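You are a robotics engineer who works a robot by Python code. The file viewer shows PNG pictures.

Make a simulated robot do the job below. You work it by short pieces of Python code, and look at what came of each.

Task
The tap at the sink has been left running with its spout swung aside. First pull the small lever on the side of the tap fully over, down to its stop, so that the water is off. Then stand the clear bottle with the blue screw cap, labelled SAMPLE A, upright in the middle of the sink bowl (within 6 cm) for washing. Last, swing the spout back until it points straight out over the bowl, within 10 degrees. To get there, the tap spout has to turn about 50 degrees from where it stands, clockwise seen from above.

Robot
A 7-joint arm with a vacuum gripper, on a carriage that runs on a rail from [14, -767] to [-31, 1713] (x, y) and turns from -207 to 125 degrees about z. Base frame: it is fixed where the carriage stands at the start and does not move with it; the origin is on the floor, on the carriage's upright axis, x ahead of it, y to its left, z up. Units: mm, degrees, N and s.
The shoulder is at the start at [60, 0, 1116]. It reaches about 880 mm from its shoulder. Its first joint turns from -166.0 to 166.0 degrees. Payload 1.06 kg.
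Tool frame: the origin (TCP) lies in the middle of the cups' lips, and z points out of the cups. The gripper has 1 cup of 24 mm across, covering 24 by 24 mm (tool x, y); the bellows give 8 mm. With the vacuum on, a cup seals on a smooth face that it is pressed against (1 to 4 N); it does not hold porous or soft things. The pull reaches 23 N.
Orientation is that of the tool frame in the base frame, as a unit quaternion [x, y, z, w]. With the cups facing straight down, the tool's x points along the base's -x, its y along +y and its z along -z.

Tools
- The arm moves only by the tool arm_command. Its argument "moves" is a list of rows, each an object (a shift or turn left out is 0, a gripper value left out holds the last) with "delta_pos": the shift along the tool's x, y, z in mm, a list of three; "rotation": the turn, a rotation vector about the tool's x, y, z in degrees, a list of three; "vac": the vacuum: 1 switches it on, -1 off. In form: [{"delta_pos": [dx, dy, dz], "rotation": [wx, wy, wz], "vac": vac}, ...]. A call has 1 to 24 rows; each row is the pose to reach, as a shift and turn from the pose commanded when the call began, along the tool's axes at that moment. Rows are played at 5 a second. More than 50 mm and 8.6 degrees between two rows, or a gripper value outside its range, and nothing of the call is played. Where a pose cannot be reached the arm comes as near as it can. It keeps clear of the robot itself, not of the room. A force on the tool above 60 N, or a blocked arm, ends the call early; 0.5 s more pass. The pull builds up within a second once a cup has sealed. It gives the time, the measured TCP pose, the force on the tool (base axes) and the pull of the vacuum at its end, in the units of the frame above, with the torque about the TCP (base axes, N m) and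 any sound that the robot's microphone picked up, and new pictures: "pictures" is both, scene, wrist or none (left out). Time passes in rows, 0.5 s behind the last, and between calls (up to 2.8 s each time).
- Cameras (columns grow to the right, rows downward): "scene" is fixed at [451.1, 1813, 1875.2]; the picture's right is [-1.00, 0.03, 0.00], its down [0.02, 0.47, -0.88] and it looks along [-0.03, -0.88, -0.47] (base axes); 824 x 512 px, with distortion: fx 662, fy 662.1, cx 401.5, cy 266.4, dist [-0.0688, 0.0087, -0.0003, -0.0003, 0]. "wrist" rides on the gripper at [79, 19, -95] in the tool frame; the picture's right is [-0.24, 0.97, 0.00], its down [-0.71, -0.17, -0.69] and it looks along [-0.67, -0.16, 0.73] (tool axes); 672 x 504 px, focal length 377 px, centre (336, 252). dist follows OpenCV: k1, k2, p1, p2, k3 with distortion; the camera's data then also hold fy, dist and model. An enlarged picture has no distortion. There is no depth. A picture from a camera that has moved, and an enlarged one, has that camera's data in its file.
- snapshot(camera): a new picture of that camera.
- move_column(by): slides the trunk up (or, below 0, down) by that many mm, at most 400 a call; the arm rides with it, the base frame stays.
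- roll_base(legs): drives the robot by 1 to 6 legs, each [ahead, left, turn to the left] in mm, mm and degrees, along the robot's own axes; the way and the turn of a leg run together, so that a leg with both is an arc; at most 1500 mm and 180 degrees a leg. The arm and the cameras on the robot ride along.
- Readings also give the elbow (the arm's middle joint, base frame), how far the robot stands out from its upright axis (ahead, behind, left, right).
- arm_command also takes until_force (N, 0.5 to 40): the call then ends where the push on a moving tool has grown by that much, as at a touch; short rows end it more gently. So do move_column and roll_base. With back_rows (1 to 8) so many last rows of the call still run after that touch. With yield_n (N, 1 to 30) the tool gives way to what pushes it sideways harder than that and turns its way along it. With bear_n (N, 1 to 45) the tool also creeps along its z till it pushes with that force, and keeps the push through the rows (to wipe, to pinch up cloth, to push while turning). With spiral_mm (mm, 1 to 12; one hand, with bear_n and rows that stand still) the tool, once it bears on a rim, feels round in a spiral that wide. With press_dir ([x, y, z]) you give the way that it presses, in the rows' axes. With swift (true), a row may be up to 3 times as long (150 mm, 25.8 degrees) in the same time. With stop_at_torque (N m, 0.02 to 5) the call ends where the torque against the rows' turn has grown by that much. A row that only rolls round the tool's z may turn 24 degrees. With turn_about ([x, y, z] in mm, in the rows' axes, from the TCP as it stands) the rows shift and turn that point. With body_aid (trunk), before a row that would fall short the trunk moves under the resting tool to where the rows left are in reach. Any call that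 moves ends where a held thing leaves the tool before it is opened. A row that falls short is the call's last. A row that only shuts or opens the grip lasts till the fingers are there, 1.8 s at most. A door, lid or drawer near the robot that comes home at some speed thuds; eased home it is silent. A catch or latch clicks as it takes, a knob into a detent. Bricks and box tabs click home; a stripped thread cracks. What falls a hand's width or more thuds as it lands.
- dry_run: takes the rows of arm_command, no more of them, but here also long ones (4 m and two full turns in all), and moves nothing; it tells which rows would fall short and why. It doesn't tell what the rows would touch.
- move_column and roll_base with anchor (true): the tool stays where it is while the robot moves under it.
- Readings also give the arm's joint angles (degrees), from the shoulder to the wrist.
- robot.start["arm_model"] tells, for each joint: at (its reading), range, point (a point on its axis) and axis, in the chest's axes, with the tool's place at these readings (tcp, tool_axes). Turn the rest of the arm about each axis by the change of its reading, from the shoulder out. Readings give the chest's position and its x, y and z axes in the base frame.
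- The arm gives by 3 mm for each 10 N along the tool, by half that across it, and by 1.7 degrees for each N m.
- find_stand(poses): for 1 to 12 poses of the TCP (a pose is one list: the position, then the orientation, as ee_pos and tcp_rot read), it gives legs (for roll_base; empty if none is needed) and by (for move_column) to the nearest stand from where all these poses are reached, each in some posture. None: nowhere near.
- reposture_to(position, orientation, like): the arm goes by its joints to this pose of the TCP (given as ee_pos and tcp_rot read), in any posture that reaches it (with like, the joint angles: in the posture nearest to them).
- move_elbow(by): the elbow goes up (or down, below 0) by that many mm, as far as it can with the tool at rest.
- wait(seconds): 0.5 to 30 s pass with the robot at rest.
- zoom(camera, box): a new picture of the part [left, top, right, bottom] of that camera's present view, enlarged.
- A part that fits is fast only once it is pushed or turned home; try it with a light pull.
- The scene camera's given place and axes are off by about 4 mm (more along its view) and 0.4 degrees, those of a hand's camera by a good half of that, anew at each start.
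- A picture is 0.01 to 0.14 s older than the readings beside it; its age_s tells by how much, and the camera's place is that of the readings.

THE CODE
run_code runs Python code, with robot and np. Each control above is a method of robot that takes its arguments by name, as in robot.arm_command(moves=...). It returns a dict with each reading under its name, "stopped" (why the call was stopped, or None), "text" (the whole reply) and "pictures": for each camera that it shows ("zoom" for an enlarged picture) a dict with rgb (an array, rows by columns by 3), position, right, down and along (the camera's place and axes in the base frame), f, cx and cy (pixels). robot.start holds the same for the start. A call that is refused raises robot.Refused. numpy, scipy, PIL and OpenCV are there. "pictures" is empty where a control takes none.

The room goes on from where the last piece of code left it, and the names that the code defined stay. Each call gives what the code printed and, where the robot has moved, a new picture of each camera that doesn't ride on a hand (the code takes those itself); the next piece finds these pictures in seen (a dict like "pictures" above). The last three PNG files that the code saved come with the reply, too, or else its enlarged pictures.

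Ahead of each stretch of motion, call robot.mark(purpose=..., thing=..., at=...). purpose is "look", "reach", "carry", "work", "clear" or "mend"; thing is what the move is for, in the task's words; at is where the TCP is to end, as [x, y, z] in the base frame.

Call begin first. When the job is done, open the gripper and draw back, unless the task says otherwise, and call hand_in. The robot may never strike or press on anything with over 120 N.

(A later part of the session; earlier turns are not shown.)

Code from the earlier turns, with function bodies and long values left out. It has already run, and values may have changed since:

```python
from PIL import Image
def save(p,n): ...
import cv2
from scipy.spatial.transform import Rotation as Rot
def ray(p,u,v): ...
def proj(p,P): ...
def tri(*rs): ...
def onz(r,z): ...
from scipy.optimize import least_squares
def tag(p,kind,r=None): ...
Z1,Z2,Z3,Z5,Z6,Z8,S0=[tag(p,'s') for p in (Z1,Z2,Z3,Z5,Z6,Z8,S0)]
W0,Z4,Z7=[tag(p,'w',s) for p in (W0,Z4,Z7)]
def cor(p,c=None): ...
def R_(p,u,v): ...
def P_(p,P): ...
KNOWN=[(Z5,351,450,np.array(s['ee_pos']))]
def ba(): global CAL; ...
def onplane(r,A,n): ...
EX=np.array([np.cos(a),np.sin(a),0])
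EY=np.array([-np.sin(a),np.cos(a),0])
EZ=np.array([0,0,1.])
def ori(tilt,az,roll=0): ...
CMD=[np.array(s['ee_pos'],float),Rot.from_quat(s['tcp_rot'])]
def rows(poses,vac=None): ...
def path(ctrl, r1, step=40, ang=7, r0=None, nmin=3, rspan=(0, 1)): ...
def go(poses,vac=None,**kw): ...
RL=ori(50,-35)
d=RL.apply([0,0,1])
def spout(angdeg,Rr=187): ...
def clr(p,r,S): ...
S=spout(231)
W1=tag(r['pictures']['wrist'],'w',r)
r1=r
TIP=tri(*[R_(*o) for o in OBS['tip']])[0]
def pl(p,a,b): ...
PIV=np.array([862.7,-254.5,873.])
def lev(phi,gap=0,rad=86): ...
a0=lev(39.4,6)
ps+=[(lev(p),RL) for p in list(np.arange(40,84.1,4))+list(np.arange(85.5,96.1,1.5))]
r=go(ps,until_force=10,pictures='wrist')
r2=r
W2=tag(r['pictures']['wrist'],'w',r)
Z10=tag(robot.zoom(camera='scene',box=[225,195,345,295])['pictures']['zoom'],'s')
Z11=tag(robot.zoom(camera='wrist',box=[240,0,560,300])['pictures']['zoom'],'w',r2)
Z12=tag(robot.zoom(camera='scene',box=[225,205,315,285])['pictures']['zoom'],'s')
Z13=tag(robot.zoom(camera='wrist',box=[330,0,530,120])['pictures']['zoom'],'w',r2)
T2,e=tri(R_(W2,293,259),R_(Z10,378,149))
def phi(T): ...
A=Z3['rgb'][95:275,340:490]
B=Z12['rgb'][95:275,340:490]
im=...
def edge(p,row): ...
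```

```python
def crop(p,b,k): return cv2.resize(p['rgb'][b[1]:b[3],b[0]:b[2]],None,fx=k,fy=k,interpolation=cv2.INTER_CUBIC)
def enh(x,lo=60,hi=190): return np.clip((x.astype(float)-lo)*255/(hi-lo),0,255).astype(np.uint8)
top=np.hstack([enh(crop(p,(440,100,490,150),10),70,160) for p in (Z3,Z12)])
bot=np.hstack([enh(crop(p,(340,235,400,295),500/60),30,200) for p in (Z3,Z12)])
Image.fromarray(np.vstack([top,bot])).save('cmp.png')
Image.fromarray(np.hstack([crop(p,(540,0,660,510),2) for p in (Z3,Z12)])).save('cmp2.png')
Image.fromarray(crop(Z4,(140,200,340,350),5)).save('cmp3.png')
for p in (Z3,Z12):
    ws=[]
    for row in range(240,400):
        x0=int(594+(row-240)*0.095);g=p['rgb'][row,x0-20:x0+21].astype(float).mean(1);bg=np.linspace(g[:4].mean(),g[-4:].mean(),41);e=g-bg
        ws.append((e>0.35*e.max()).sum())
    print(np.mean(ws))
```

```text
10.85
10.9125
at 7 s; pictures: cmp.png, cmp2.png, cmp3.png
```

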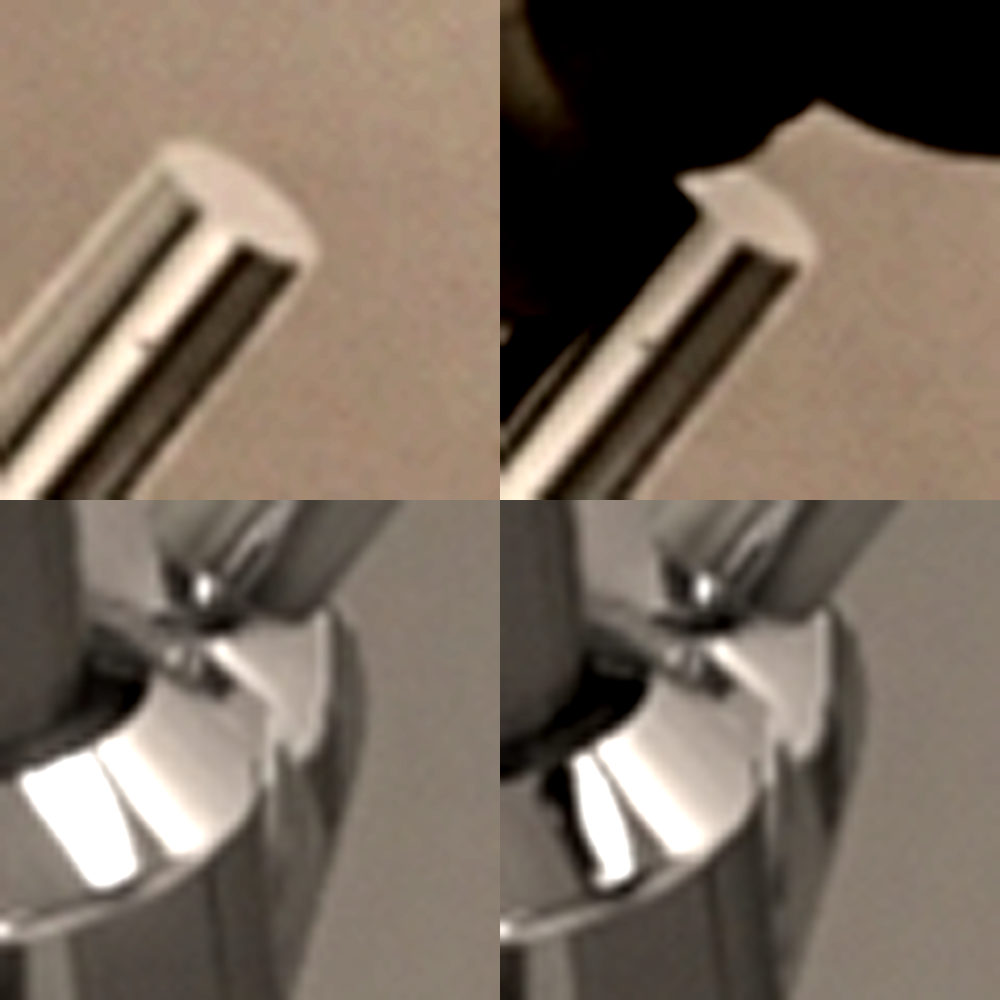

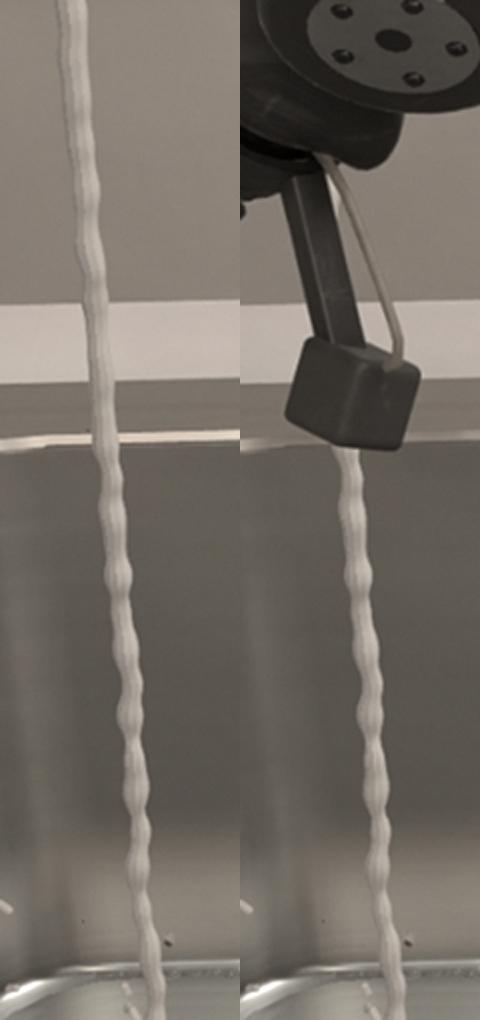

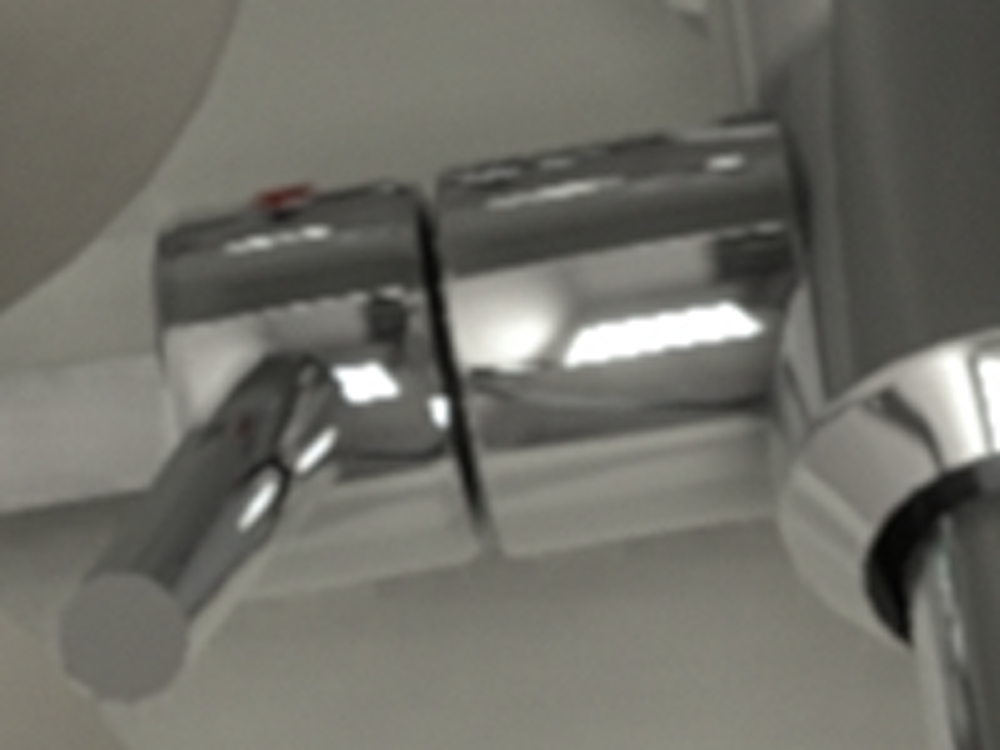

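```python
from scipy.ndimage import map_coordinates, gaussian_filter
Bs=[robot.zoom(camera='scene',box=[225,205,315,285])['pictures']['zoom']['rgb'].astype(float).mean(2) for _ in range(3)]
GA=Z3['rgb'].astype(float).mean(2);GB=Z12['rgb'].astype(float).mean(2)
def prof(G,a,b,w=4):
    a=np.array(a,float);b=np.array(b,float);e=(b-a)/np.linalg.norm(b-a);n=np.array([e[1],-e[0]])
    ss=np.arange(-w,w+.01,.1);ts=np.linspace(0,1,60)
    X=a[None,None]+ts[:,None,None]*(b-a)+ss[None,:,None]*n
    return ss,map_coordinates(G,[X[...,1],X[...,0]],order=3).mean(0)
def epos(G,a,b,w=3):
    ss,p=prof(G,a,b,w);g=np.gradient(p);i=np.argmax(abs(g));m=np.clip(g/g[i]-0.5,0,None);return round(float((m*ss).sum()/m.sum()),2)
for n,a,b in [('tip end',(464,124),(468.5,126)),('dark band upper',(462,125.5),(445,147)),('dark band lower',(468,128),(452,148)),('silhouette',(444.5,161),(425,186)),('sink edge',(600,150),(800,146)),('base',(300,330),(304,375))]:
    print(n,[epos(G,a,b) for G in [GA,GB]+Bs])
Z14=tag(robot.zoom(camera='wrist',box=[270,190,400,310])['pictures']['zoom'],'w',r2)
Image.fromarray(enh(Z14['rgb'],20,170)).save('z14.png')
```

```text
tip end [0.07, 0.07, 0.07, 0.06, 0.04]
dark band upper [0.0, 0.03, 0.04, 0.04, 0.03]
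dark band lower [0.53, 0.6, 0.58, 0.59, 0.59]
silhouette [-0.5, -0.48, -0.48, -0.48, -0.48]
sink edge [-0.28, -0.29, -0.29, -0.29, -0.28]
base [-0.82, -2.03, -2.02, -2.03, -2.0]
at 7 s; pictures: z14.png
```

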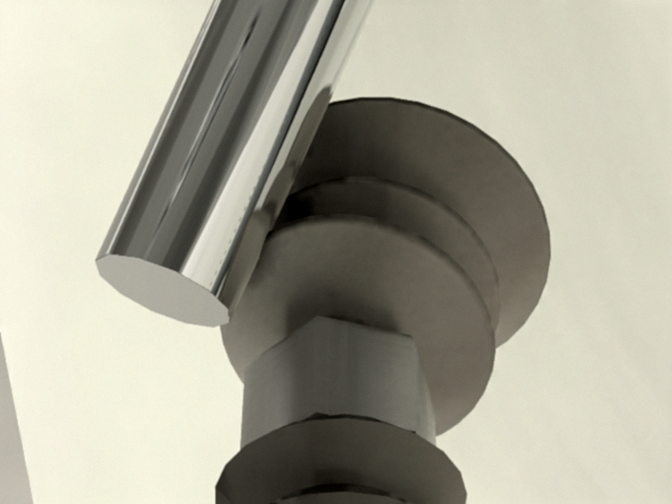

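```python
ps=[(lev(p),RL) for p in np.linspace(44,98,24)]
r=go(ps,until_force=20,pictures='wrist');r3=r
W3=tag(r['pictures']['wrist'],'w',r);save(W3,'w3.png')
Z15=tag(robot.zoom(camera='scene',box=[225,205,315,285])['pictures']['zoom'],'s');save(Z15,'z15.png')
```

```text
time_s: 8.9
ee_pos: [816.3, -264.5, 949.4]
tcp_rot: [0.271, 0.863, -0.126, 0.408]
contact_force: [2.5, 0.8, 1.7]
wrist_torque: [0.02, -0.03, 0.01]
pull: 0.0
joint angles: [9.8, 71.7, -15.9, 44.3, -15.8, 18.5, 39.5]
elbow: [380.7, -66.4, 1189.7]
joints allow a turn about the tool's z of: [170.0, -230.0]
trunk travel left (down, up): [-523.0, 67.0]
robot x, y, heading: [-0.2, -0.1, -0.0]
stands out: [828.0, 223.0, 1925.0, 979.0]
chest position: [-0.5, 0.5, 1115.3]
chest axes: [[1.0, -0.0001, 0.0], [0.0001, 1.0, -0.0001], [0.0, 0.0001, 1.0]]
stopped in row 5: the force on the tool changed by as much as was asked; the commanded pose now lies on the row's line, as far along as the tool got
at 9 s; pictures: scene, w3.png, z15.png
```

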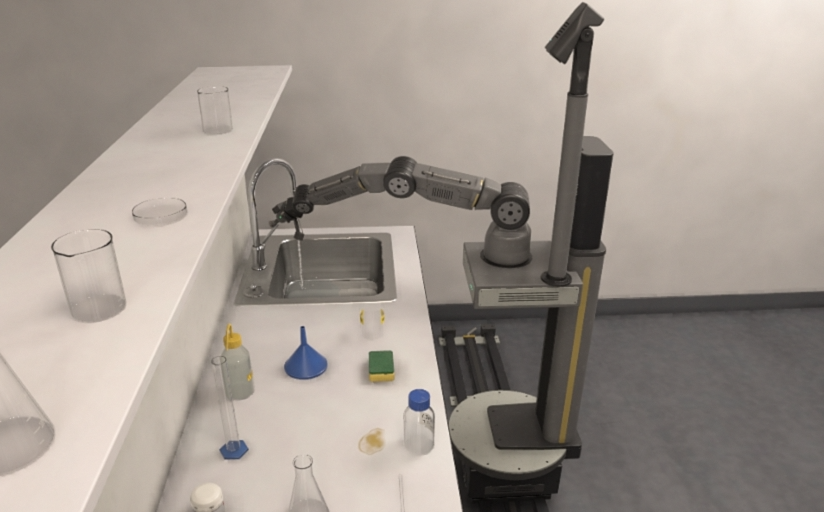

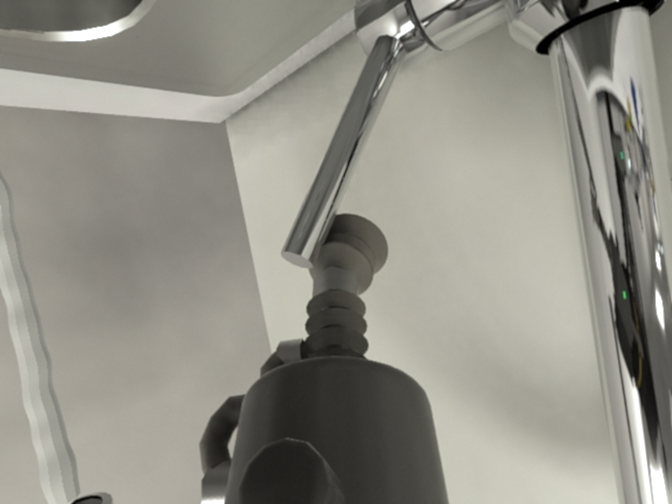

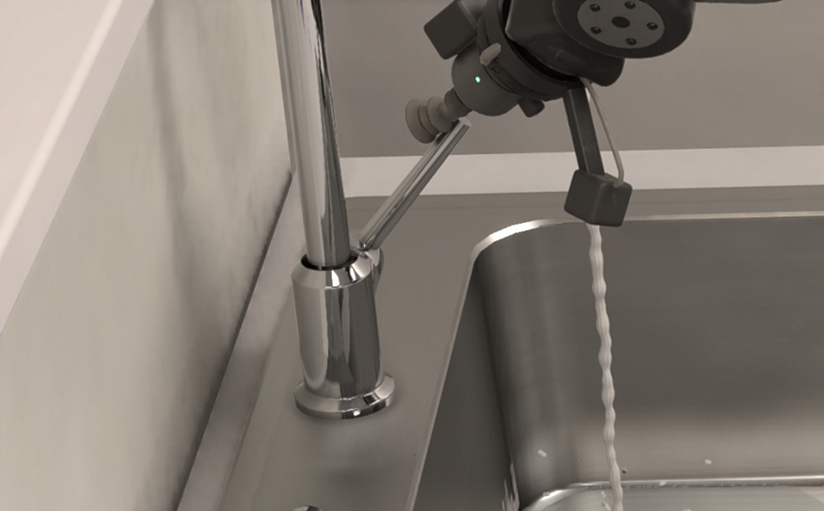

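```python
u=(TIP-PIV)/np.linalg.norm(TIP-PIV);t=np.cross(u,EY);t/=np.linalg.norm(t);n=np.cross(u,t);n*=-np.sign(n[1])
Q=PIV+90*u
def touch(Q,n,gap=0):
    m=n-(n@d)*d;m/=np.linalg.norm(m);return Q-(4.7+gap)*n-12*m
CMD[1]=RL
ps=[]
for a,g in [(8,2),(35,5),(65,5),(90,3)]:
    a=np.radians(a);ps.append((touch(Q,np.cos(a)*t+np.sin(a)*n,g),RL))
PV=PIV+4*EY
for psi in np.arange(0,22.1,2.75):
    Ra=Rot.from_rotvec(np.radians(psi)*EX);Rb=Rot.from_rotvec(np.radians(psi*0.77)*np.cross(u,n))
    ps.append(((touch(PV+Ra.apply(Q-PV),Ra.apply(n))+touch(PV+Rb.apply(Q-PV),Rb.apply(n)))/2,RL))
for p,_ in ps: print(p,min(clr(p,RL,S)))
robot.mark(purpose='work',thing='small lever on the side of the tap',at=[float(x) for x in ps[-1][0]])
r=go(ps,until_force=10,pictures='wrist');r4=r
W4=tag(r['pictures']['wrist'],'w',r);save(W4,'w4.png')
Z16=tag(robot.zoom(camera='scene',box=[225,205,315,285])['pictures']['zoom'],'s');save(Z16,'z16.png')
```

```text
[ 819.8 -259.   954.2] 47
[ 820.7 -250.3  952.6] 42
[ 815.5 -243.4  945.9] 42
[ 808.8 -243.4  938.8] 47
[ 809.  -246.4  938.7] 49
[ 809.3 -249.7  938.6] 51
[ 809.7 -253.   938.4] 53
[ 810.1 -256.3  938. ] 54
[ 810.6 -259.6  937.6] 55
[ 811.1 -262.9  937. ] 57
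[ 811.6 -266.1  936.4] 58
[ 812.2 -269.3  935.6] 60
[ 812.8 -272.5  934.7] 61
time_s: 12.2
ee_pos: [810.9, -252.8, 936.5]
tcp_rot: [0.27, 0.865, -0.126, 0.404]
contact_force: [-0.9, 4.6, 1.0]
wrist_torque: [-0.05, 0.0, -0.04]
pull: 0.0
joint angles: [7.3, 71.2, -18.3, 48.1, -15.9, 16.4, 42.2]
elbow: [381.0, -51.4, 1188.4]
joints allow a turn about the tool's z of: [170.0, -240.0]
trunk travel left (down, up): [-523.0, 67.0]
robot x, y, heading: [-0.2, -0.3, -0.0]
stands out: [820.0, 223.0, 1925.0, 979.0]
chest position: [-0.7, 0.7, 1115.4]
chest axes: [[1.0, -0.0002, 0.0002], [0.0002, 1.0, -0.0005], [-0.0002, 0.0005, 1.0]]
stopped in row 10: the force on the tool changed by as much as was asked; the commanded pose now lies on the row's line, as far along as the tool got
at 12 s; pictures: scene, w4.png, z16.png
```

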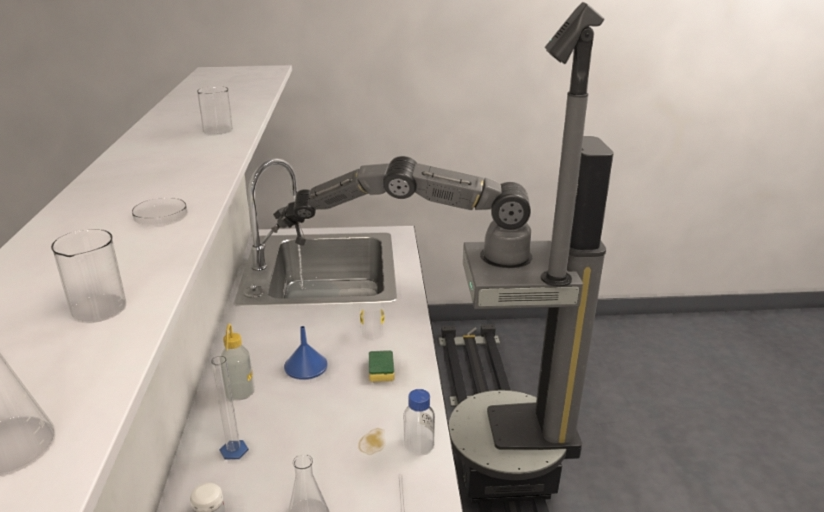

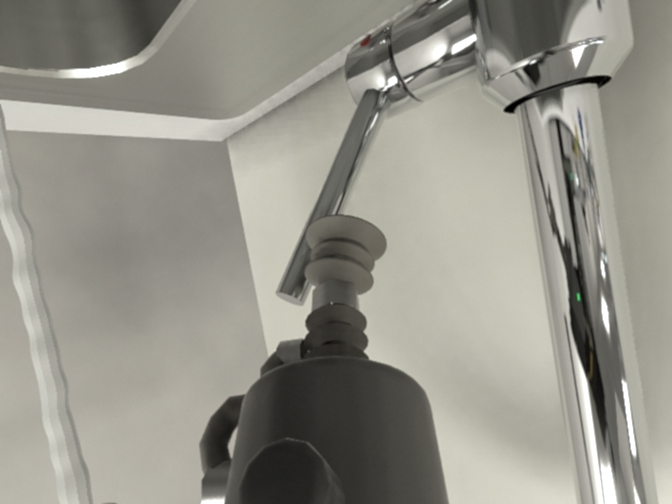

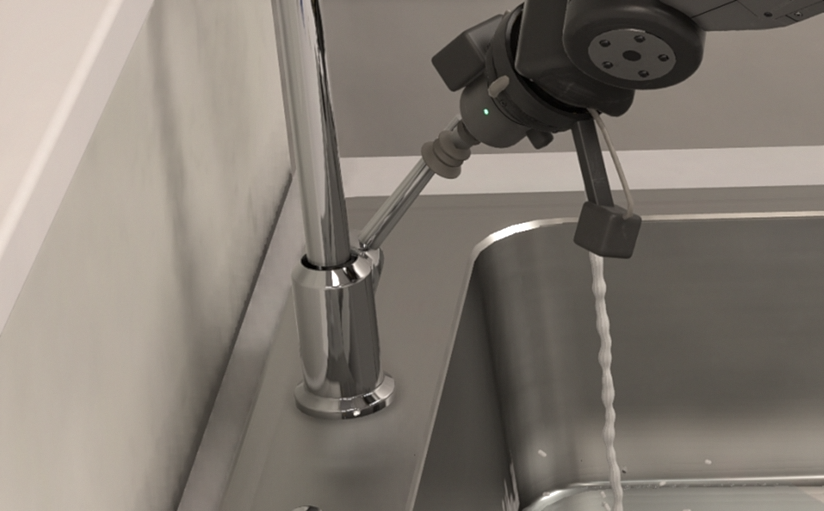

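```python
G15=Z15['rgb'].astype(float).mean(2);G16=Z16['rgb'].astype(float).mean(2)
for nm,a,b in [('silhouette',(432,177),(424,187.5)),('low',(415,199),(385,237)),('sink edge',(650,149),(800,146))]:
    print(nm,[epos(G,a,b) for G in [GA,GB,G15,G16]])
Z17=tag(robot.zoom(camera='wrist',box=[330,0,490,130])['pictures']['zoom'],'w',r4);save(Z17,'z17.png')
print('tip in W4',P_(W4,TIP))
print('wall foot corner',tri(R_(W4,224,141),R_(W1,224,94),R_(Z3,292,176),R_(W0,272,308)))
print('wall edge',tri(R_(W1,224,94),R_(W4,224,141),R_(W0,272,308)))
```

```text
silhouette [-0.42, -0.39, -0.41, -0.41]
low [0.33, 0.33, 0.35, 0.35]
sink edge [-0.16, -0.17, -0.16, -0.16]
tip in W4 [[287.8 298.5]]
wall foot corner (array([ 942.8, -509.5,  815.9]), [3.0, 2.5, 6.2, 0.9])
wall edge (array([ 941.1, -508.5,  819. ]), [0.1, 0.6, 0.5])
at 12 s; pictures: z17.png
```

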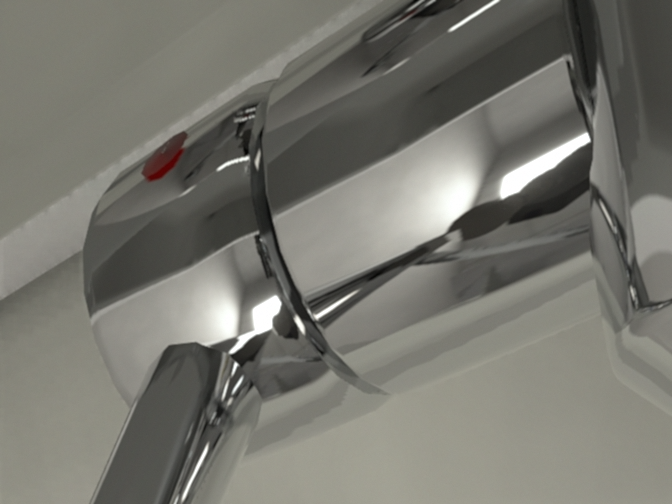

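```python
def back(phi,Rr,gap=0,rad=84):
    dd=Rr.apply([0,0,1]);f=np.radians(phi);u=-np.sin(f)*EX+np.cos(f)*EZ;n=np.cos(f)*EX+np.sin(f)*EZ
    m=n-(n@dd)*dd;sn=np.linalg.norm(m)
    return PIV+rad*u-(4.7+12*sn+gap)*n-EY*(7.0+12*(m@EY))
def RB(phi): return ori(70,np.interp(phi,[-30,40],[-4,-14]))
STREAM=np.array([[743,-343,z] for z in range(650,1025,8)],float)
for ph in (40,20,0,-20,-40,-48):
    p=back(ph,RB(ph));w=p+RB(ph).apply([0,0,-198]);print(ph,p,clr(p,RB(ph),S),min(clr(p,RB(ph),STREAM))+8,'cam',p+RB(ph).apply([82,20,-98]),'reach',np.linalg.norm(w-[60,0,1116]).round(),np.linalg.norm(w-[64,-220,1116]).round())
p1=back(39.5,RB(40),10);print(p1)
pp=path([CMD[0]+np.array([-5,20,0]),p1+np.array([-12,18,-3]),p1],RB(40),step=15,ang=6)
def rodclr(p,Rr):
    rod=PIV+np.linspace(20,105,60)[:,None]*u;q=Rr.inv().apply(rod-p)
    return np.hypot(np.clip(np.hypot(q[:,0],q[:,1])-12,0,None),np.clip(q[:,2],0,None)).min()-4.7
print([round(rodclr(*x),1) for x in pp])
print(robot.dry_run(moves=rows(pp))['text'])
print(robot.find_stand(poses=[[float(x) for x in np.r_[back(ph,RB(ph)),RB(ph).as_quat()]] for ph in (40,0,-40,-48)])['text'])
```

```text
40 [ 797.2 -264.   927.5] [72, 92, 78, 68, 70, 73, 87, 106, 139, 146] 62 cam [ 685.4 -215.6  884. ] reach 610.0 566.0
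20 [ 822.2 -264.   947.6] [56, 73, 64, 63, 60, 53, 64, 81, 118, 122] 55 cam [ 708.2 -221.1  904.1] reach 631.0 584.0
0 [ 853.7 -263.3  957. ] [43, 53, 53, 50, 63, 42, 45, 55, 90, 107] 48 cam [ 737.7 -226.2  913.5] reach 660.0 613.0
-20 [ 886.  -262.4  954. ] [42, 42, 32, 34, 42, 44, 36, 32, 62, 81] 42 cam [ 768.3 -231.1  910.4] reach 692.0 644.0
-40 [ 910.  -261.6  943.1] [51, 44, 23, 30, 32, 27, 40, 22, 42, 61] 31 cam [ 791.6 -233.3  899.5] reach 717.0 669.0
-48 [ 918.3 -261.4  936.9] [56, 46, 21, 30, 30, 21, 42, 22, 34, 54] 30 cam [ 799.9 -233.1  893.4] reach 726.0 679.0
[ 790.  -264.2  921.8]
[np.float64(-4.7), np.float64(-0.2), np.float64(5.9), np.float64(10.0), np.float64(12.6), np.float64(12.4), np.float64(10.7), np.float64(10.0)]
every row is in reach
legs: None
by: None
at 12 s; pictures: scene
```

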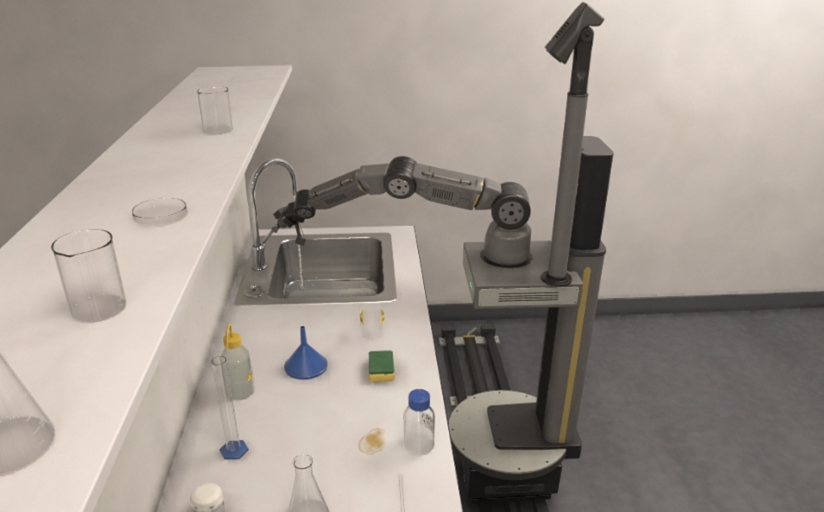

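```python
for ph in (0,-20,-30,-40,-44):
    for tl in (70,80):
        Rr=ori(tl,-4);print(ph,tl,robot.find_stand(poses=[[float(x) for x in np.r_[back(ph,Rr),Rr.as_quat()]]])['text'].replace('\n',' '))
sh=np.array([4.2,-230,0])
for ph in (-30,-40,-44,-48,-54):
    print(ph,robot.dry_run(moves=rows([(p1,RB(40)),(p1-sh,RB(40)),(back(0,RB(0))-sh,RB(0)),(back(ph,RB(ph))-sh,RB(ph))]))['text'])
```

```text
0 70 legs: [[3.6, -208.1, 0.0]] by: -100.0
0 80 legs: [[3.6, -208.1, 0.0]] by: -100.0
-20 70 legs: [[2.9, -170.7, 0.0]] by: -100.0
-20 80 legs: [[2.9, -170.7, 0.0]] by: -100.0
-30 70 legs: None by: None
-30 80 legs: [[2.9, -170.7, 0.0]] by: -100.0
-40 70 legs: None by: None
-40 80 legs: None by: None
-44 70 legs: None by: None
-44 80 legs: None by: None
-30 every row is in reach
-40 every row is in reach
-44 every row is in reach
-48 every row is in reach
-54 every row is in reach
at 12 s; pictures: scene
```

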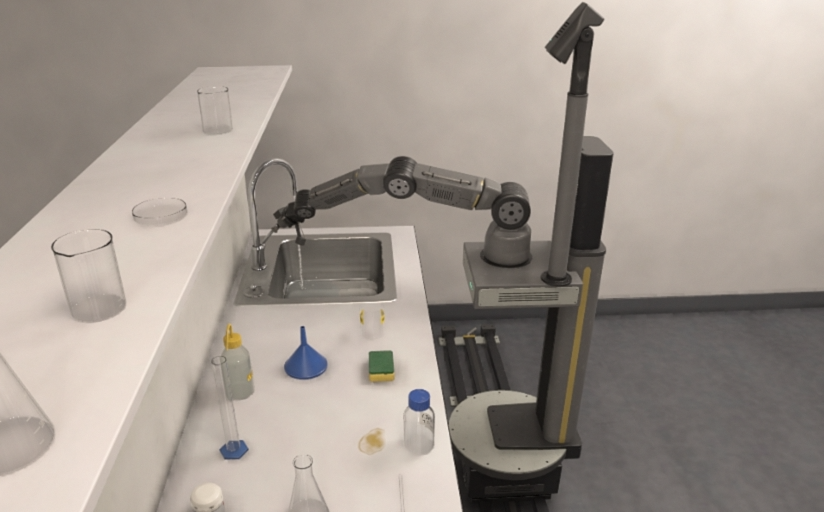

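```python
robot.mark(purpose='reach',thing='small lever on the side of the tap',at=[float(x) for x in p1])
r=go(pp)
if not r['stopped']:
    r=robot.roll_base(legs=[[4,-220,0]],anchor=True);print(r['text'])
r5=r
W5=tag(robot.snapshot(camera='wrist')['pictures']['wrist'],'w',r);save(W5,'w5.png')
Z18=tag(robot.zoom(camera='scene',box=[225,205,315,285])['pictures']['zoom'],'s');save(Z18,'z18.png')
```

```text
time_s: 14.1
ee_pos: [787.6, -266.2, 921.8]
tcp_rot: [0.102, 0.813, -0.072, 0.569]
contact_force: [1.0, -0.1, -0.3]
wrist_torque: [0.02, -0.02, 0.0]
pull: 0.1
joint angles: [7.3, 70.5, -25.8, 67.7, -20.2, -30.1, 39.8]
elbow: [379.6, -55.1, 1196.2]
joints allow a turn about the tool's z of: [310.0, -290.0]
trunk travel left (down, up): [-523.0, 67.0]
robot x, y, heading: [-0.2, -0.2, -0.0]
stands out: [795.0, 223.0, 1925.0, 979.0]
chest position: [-0.5, 0.4, 1115.5]
chest axes: [[1.0, 0.0, 0.0], [0.0, 1.0, -0.0001], [0.0, 0.0001, 1.0]]
time_s: 19.2
ee_pos: [789.5, -275.3, 921.6]
tcp_rot: [0.099, 0.814, -0.07, 0.569]
contact_force: [0.0, -1.6, 0.7]
wrist_torque: [0.0, -0.01, 0.0]
pull: 0.1
joint angles: [-23.7, 67.8, -35.8, 82.4, 15.1, -27.2, 25.1]
elbow: [362.9, -122.5, 1212.8]
trunk travel left (down, up): [-522.0, 68.0]
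robot x, y, heading: [3.9, -231.8, 0.3]
stands out: [791.0, 223.0, 2155.0, 748.0]
chest position: [4.2, -230.5, 1116.1]
chest axes: [[1.0, 0.0031, 0.0001], [-0.0031, 1.0, 0.0002], [-0.0001, -0.0002, 1.0]]
at 19 s; pictures: scene, w5.png, z18.png
```

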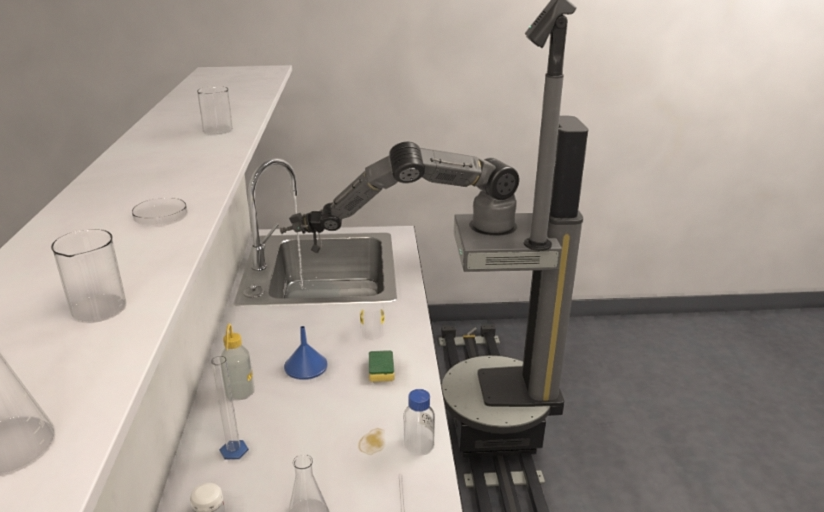

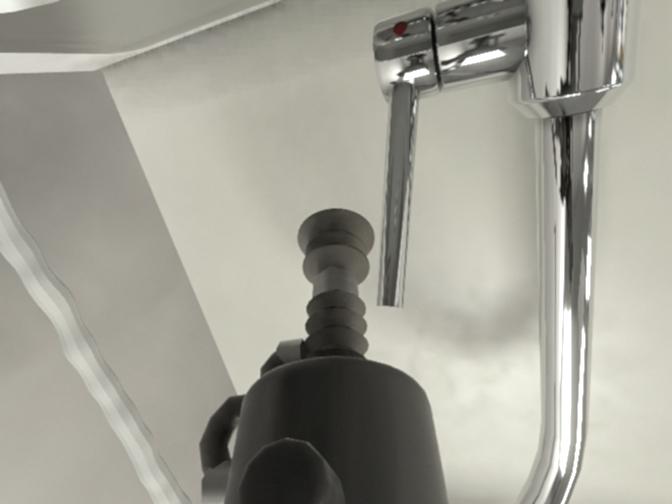

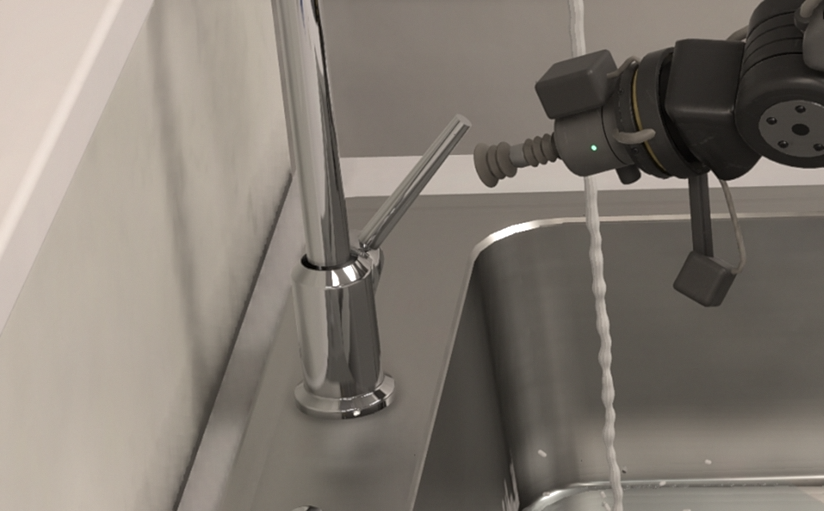

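```python
def sync(r): CMD[:]=[np.array(r['ee_pos'],float),Rot.from_quat(r['tcp_rot'])]
sync(r5)
e=P_(W5,TIP)[0];print('tip predicted',e,'seen (390,306)');assert np.hypot(*(e-[390,306]))<9
ps=[(back(39.5,RB(40),7),RB(40))]+[(back(p,RB(p)),RB(p)) for p in list(np.linspace(39,-33,16))+list(np.linspace(-36,-48,7))]
print(len(ps),robot.dry_run(moves=rows(ps))['text'])
robot.mark(purpose='work',thing='small lever on the side of the tap',at=[float(x) for x in back(-40,RB(-40))])
r=go(ps,until_force=10,pictures='wrist');r6=r
W6=tag(r['pictures']['wrist'],'w',r);save(W6,'w6.png')
Z19=tag(robot.zoom(camera='scene',box=[225,205,315,285])['pictures']['zoom'],'s');save(Z19,'z19.png')
```

```text
tip predicted [388.5 308.1] seen (390,306)
24 every row is in reach
time_s: 23.9
ee_pos: [861.5, -263.1, 955.8]
tcp_rot: [0.053, 0.817, -0.037, 0.573]
contact_force: [-6.1, -0.2, -0.7]
wrist_torque: [0.02, -0.05, -0.02]
pull: 0.2
joint angles: [-13.2, 70.1, -27.4, 61.9, 2.0, -17.2, 25.8]
elbow: [381.9, -171.8, 1198.2]
joints allow a turn about the tool's z of: [300.0, -320.0]
trunk travel left (down, up): [-522.0, 68.0]
robot x, y, heading: [3.9, -231.7, 0.3]
stands out: [857.0, 223.0, 2155.0, 748.0]
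chest position: [3.8, -230.2, 1116.1]
chest axes: [[1.0, 0.0031, 0.0004], [-0.0031, 1.0, 0.0], [-0.0004, 0.0, 1.0]]
stopped in row 13: the force on the tool changed by as much as was asked; the commanded pose now lies on the row's line, as far along as the tool got
at 24 s; pictures: scene, w6.png, z19.png
```

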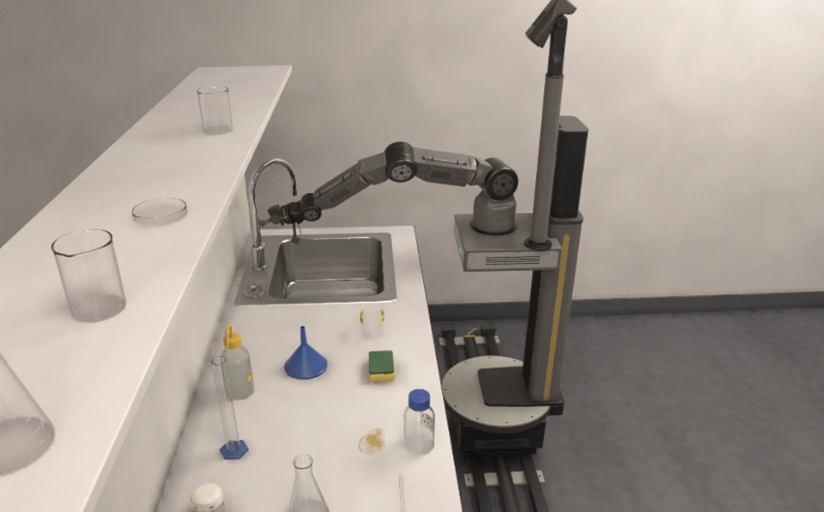

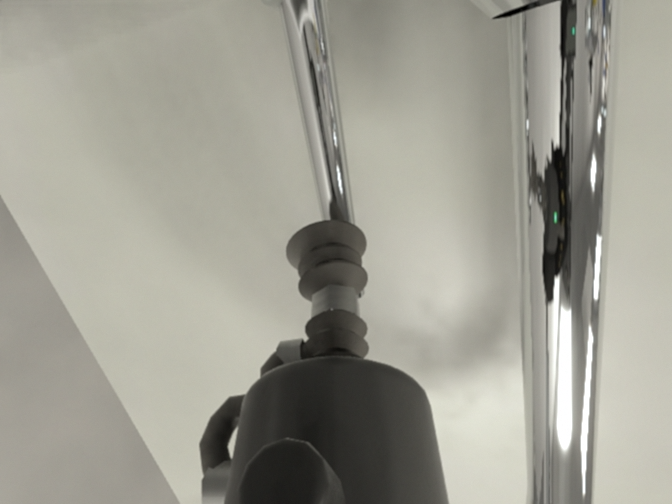

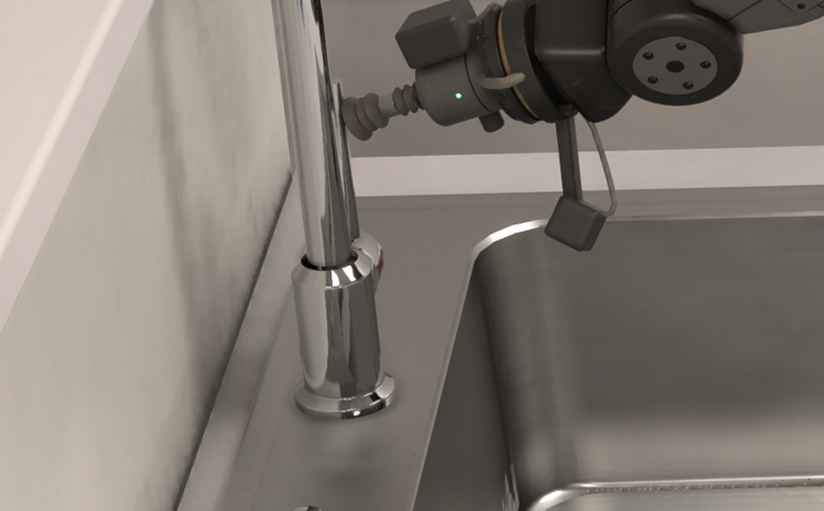

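```python
sync(r6)
b=onz(R_(Z2,430,378),820);o,dd=R_(Z2,433,130);CAP=o+dd*(b[1]-o[1])/dd[1];print(b,CAP)
RV=ori(0,15)
ROLL=430;rail=np.array([-45/2480,1,0])
tgt=CAP+np.array([0,0,75])-rail*ROLL
pp=path([CMD[0]+np.array([-230,15,40]),np.array([520,-150,1060]),tgt],RV,step=46,ang=7.5,rspan=(0.1,1))
print(len(pp),[min(clr(*x,S)) for x in pp[:8]])
dr=robot.dry_run(moves=rows(pp))['text'];print(dr);assert 'every row' in dr
robot.mark(purpose='clear',thing='small lever on the side of the tap',at=[float(x) for x in tgt])
r=go(pp)
Z20=tag(robot.zoom(camera='scene',box=[225,205,315,285])['pictures']['zoom'],'s');save(Z20,'z20.png')
Z21=tag(robot.zoom(camera='scene',box=[220,140,420,320])['pictures']['zoom'],'s');save(Z21,'z21.png')
for ph in (3,0,-3): print(ph,P_(Z20,PIV+104.5*(-np.sin(np.radians(ph))*EX+np.cos(np.radians(ph))*EZ)-7.4*EY))
```

```text
[370.6 680.9 820. ] [370.7 680.9 960.4]
20 [42, 45, 60, 78, 99, 130, 169, 210]
every row is in reach
time_s: 28.2
ee_pos: [377.8, 249.0, 1039.5]
tcp_rot: [-0.133, 0.991, -0.001, -0.002]
contact_force: [-0.2, -0.3, 0.1]
wrist_torque: [-0.01, -0.06, 0.03]
pull: 0.0
joint angles: [-73.9, 42.8, -28.5, 74.1, 20.6, 68.3, 29.1]
elbow: [147.9, 5.3, 1339.5]
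joints allow a turn about the tool's z of: [160.0, -230.0]
trunk travel left (down, up): [-522.0, 68.0]
robot x, y, heading: [3.9, -231.7, 0.3]
stands out: [431.0, 223.0, 2155.0, 748.0]
chest position: [4.3, -230.3, 1116.5]
chest axes: [[1.0, 0.0031, -0.0001], [-0.0031, 1.0, 0.0], [0.0001, 0.0, 1.0]]
3 [[343.9  81.9]]
0 [[333.5  81.9]]
-3 [[323.2  82.4]]
at 28 s; pictures: scene, z20.png, z21.png
```

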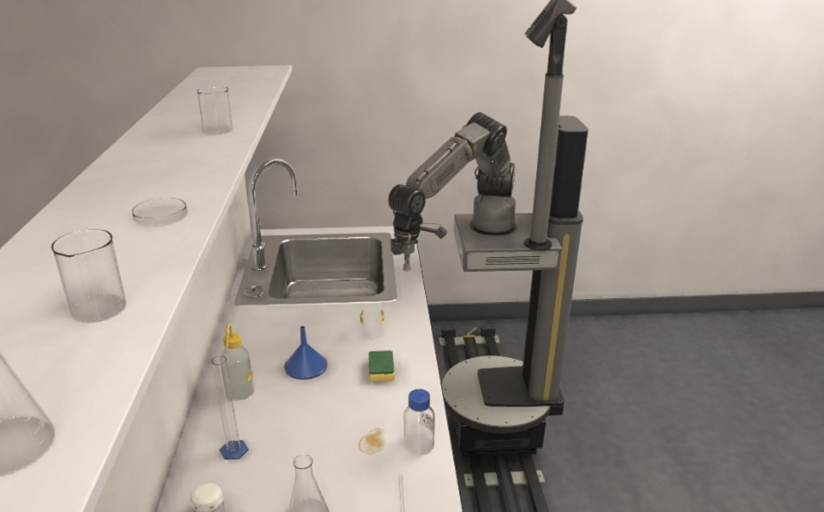

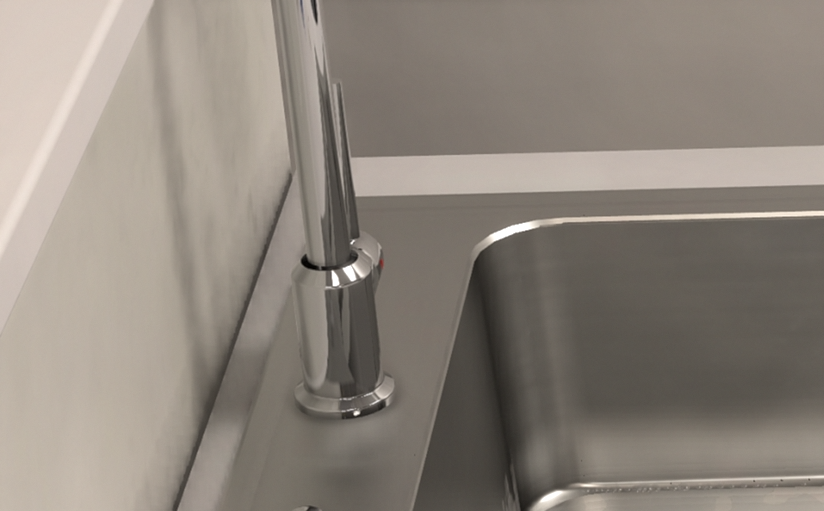

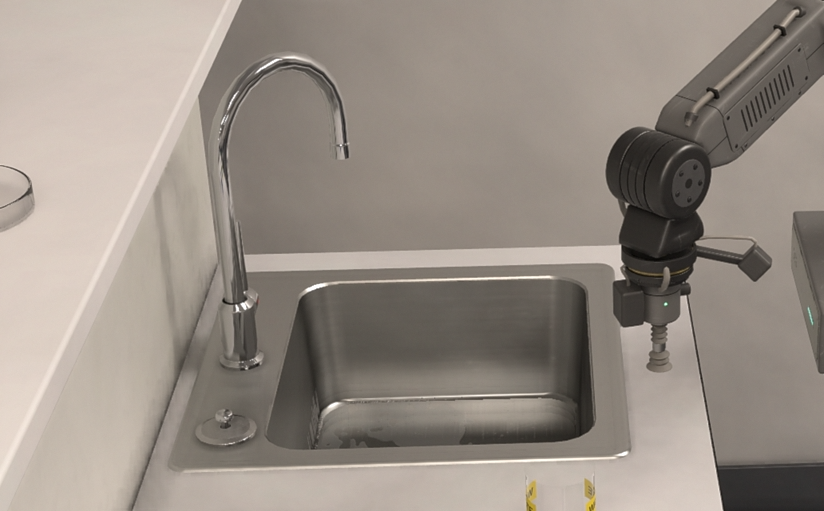

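```python
robot.mark(purpose='reach',thing='clear bottle with the blue screw cap, SAMPLE A',at=[float(x) for x in CAP])
r=robot.roll_base(legs=[[-5.5,430,0]]);print(r['text']);r7=r
W7=tag(robot.snapshot(camera='wrist')['pictures']['wrist'],'w',r);save(W7,'w7.png')
Z22=tag(robot.zoom(camera='scene',box=[350,345,490,460])['pictures']['zoom'],'s');save(Z22,'z22.png')
print(P_(W7,CAP),P_(Z22,r['ee_pos']),P_(Z22,CAP))
```

```text
time_s: 31.0
ee_pos: [374.5, 668.5, 1040.3]
tcp_rot: [-0.13, 0.992, 0.0, -0.001]
contact_force: [0.5, 0.1, 0.5]
wrist_torque: [0.02, 0.0, 0.0]
pull: 0.1
joint angles: [-74.0, 42.7, -28.5, 74.3, 20.6, 68.2, 29.0]
elbow: [140.4, 426.8, 1338.0]
trunk travel left (down, up): [-523.0, 67.0]
robot x, y, heading: [-1.0, 192.9, -0.2]
stands out: [431.0, 223.0, 1733.0, 1172.0]
chest position: [-3.6, 192.3, 1115.1]
chest axes: [[1.0, -0.0034, 0.0], [0.0034, 1.0, -0.0001], [0.0, 0.0001, 1.0]]
[[359.  122.1]] [[400.4  76. ]] [[407.9 223.2]]
at 31 s; pictures: scene, w7.png, z22.png
```

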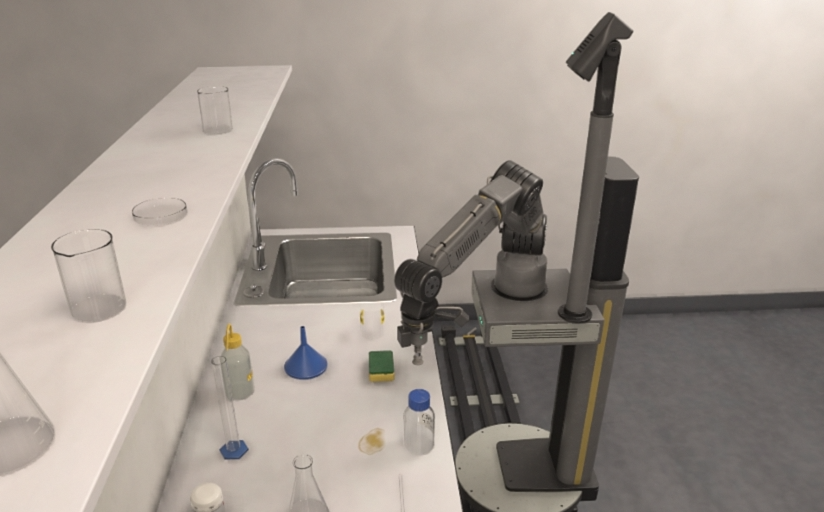

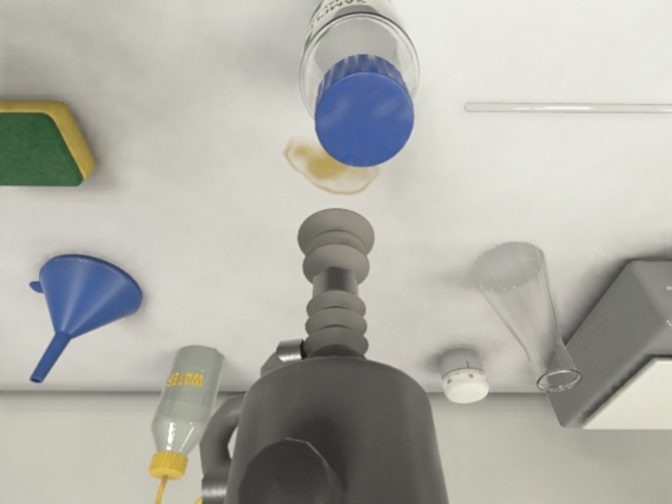

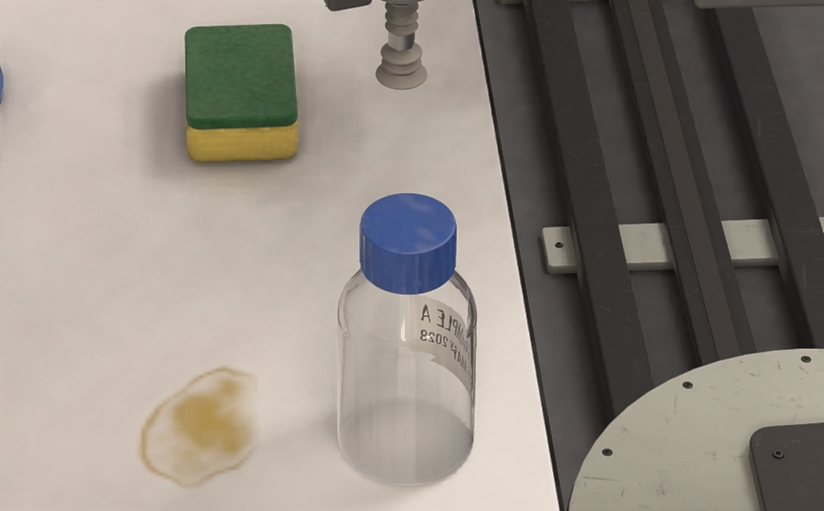

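```python
KNOWN.append((Z22,401.5,74.5,np.array(r7['ee_pos'])));ba()
C0,e=tri(R_(W7,364.5,120),R_(Z22,408.3,223));print(C0,e)
def outline(p,sel):
    im=p['rgb'].astype(int);m=((im[...,2]-im[...,0])>30).astype(np.uint8)
    cs,_=cv2.findContours(m,cv2.RETR_EXTERNAL,cv2.CHAIN_APPROX_NONE);c0=P_(p,C0)[0]
    c=[c for c in cs if cv2.pointPolygonTest(c,(float(c0[0]),float(c0[1])),False)>0][0][:,0].astype(float)
    return c[sel(c)][::3]
ow=outline(W7,lambda c:c[:,1]>122);os_=outline(Z22,lambda c:c[:,1]<221)
rs=[R_(W7,*q) for q in ow]+[R_(Z22,*q) for q in os_]
f=least_squares(lambda x:[np.linalg.norm(onz(r_,x[2])[:2]-x[:2])-x[3] for r_ in rs],np.r_[C0,23.5]);print(f.x,np.std(f.fun))
CAP=f.x[:3]
def overlay(p,circs,name,k=1):
    im=cv2.resize(p['rgb'],None,fx=k,fy=k)
    for c,rad in circs:
        a=np.linspace(0,2*np.pi,40);q=P_(p,np.array(c)+rad*np.c_[np.cos(a),np.sin(a),0*a])
        for x,y in q: cv2.circle(im,(int(round(x*k)),int(round(y*k))),1,(255,0,0),-1)
    Image.fromarray(im).save(name)
overlay(W7,[(CAP,f.x[3]),(CAP,.3),(np.r_[CAP[:2],820],35)],'o1.png',2);overlay(Z22,[(CAP,f.x[3]),(np.r_[CAP[:2],820],35)],'o2.png')
```

```text
cal [-0.04, 2.04, 1.32, -0.22, -0.11, -0.19, -0.54, 0.28, 1.04, -0.01, 0.13, -0.02]
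tip (array([ 796.4, -263.1,  953.6]), [0.1, 0.2, 0.2, 0.1])
collar (array([ 862.6, -195.5,  904.9]), [0.0, 0.0])
base (array([ 862.2, -195.4,  825. ]), [0.1, 0.1])
corner (array([ 316.9, -518.2,  821.3]), [0.0, 0.0])
knob (array([853.5, -21.4, 845.9]), [0.2, 0.2])
nozzle (array([ 743.1, -343. , 1027.5]), [0.3, 0.3])
known 0.6
known 0.6
known 0.3
known 0.2
[370.3 683.1 961.1] [0.9, 0.9]
[371.  683.1 961.8  22.7] 0.3133065740204224
at 31 s; pictures: o1.png, o2.png
```

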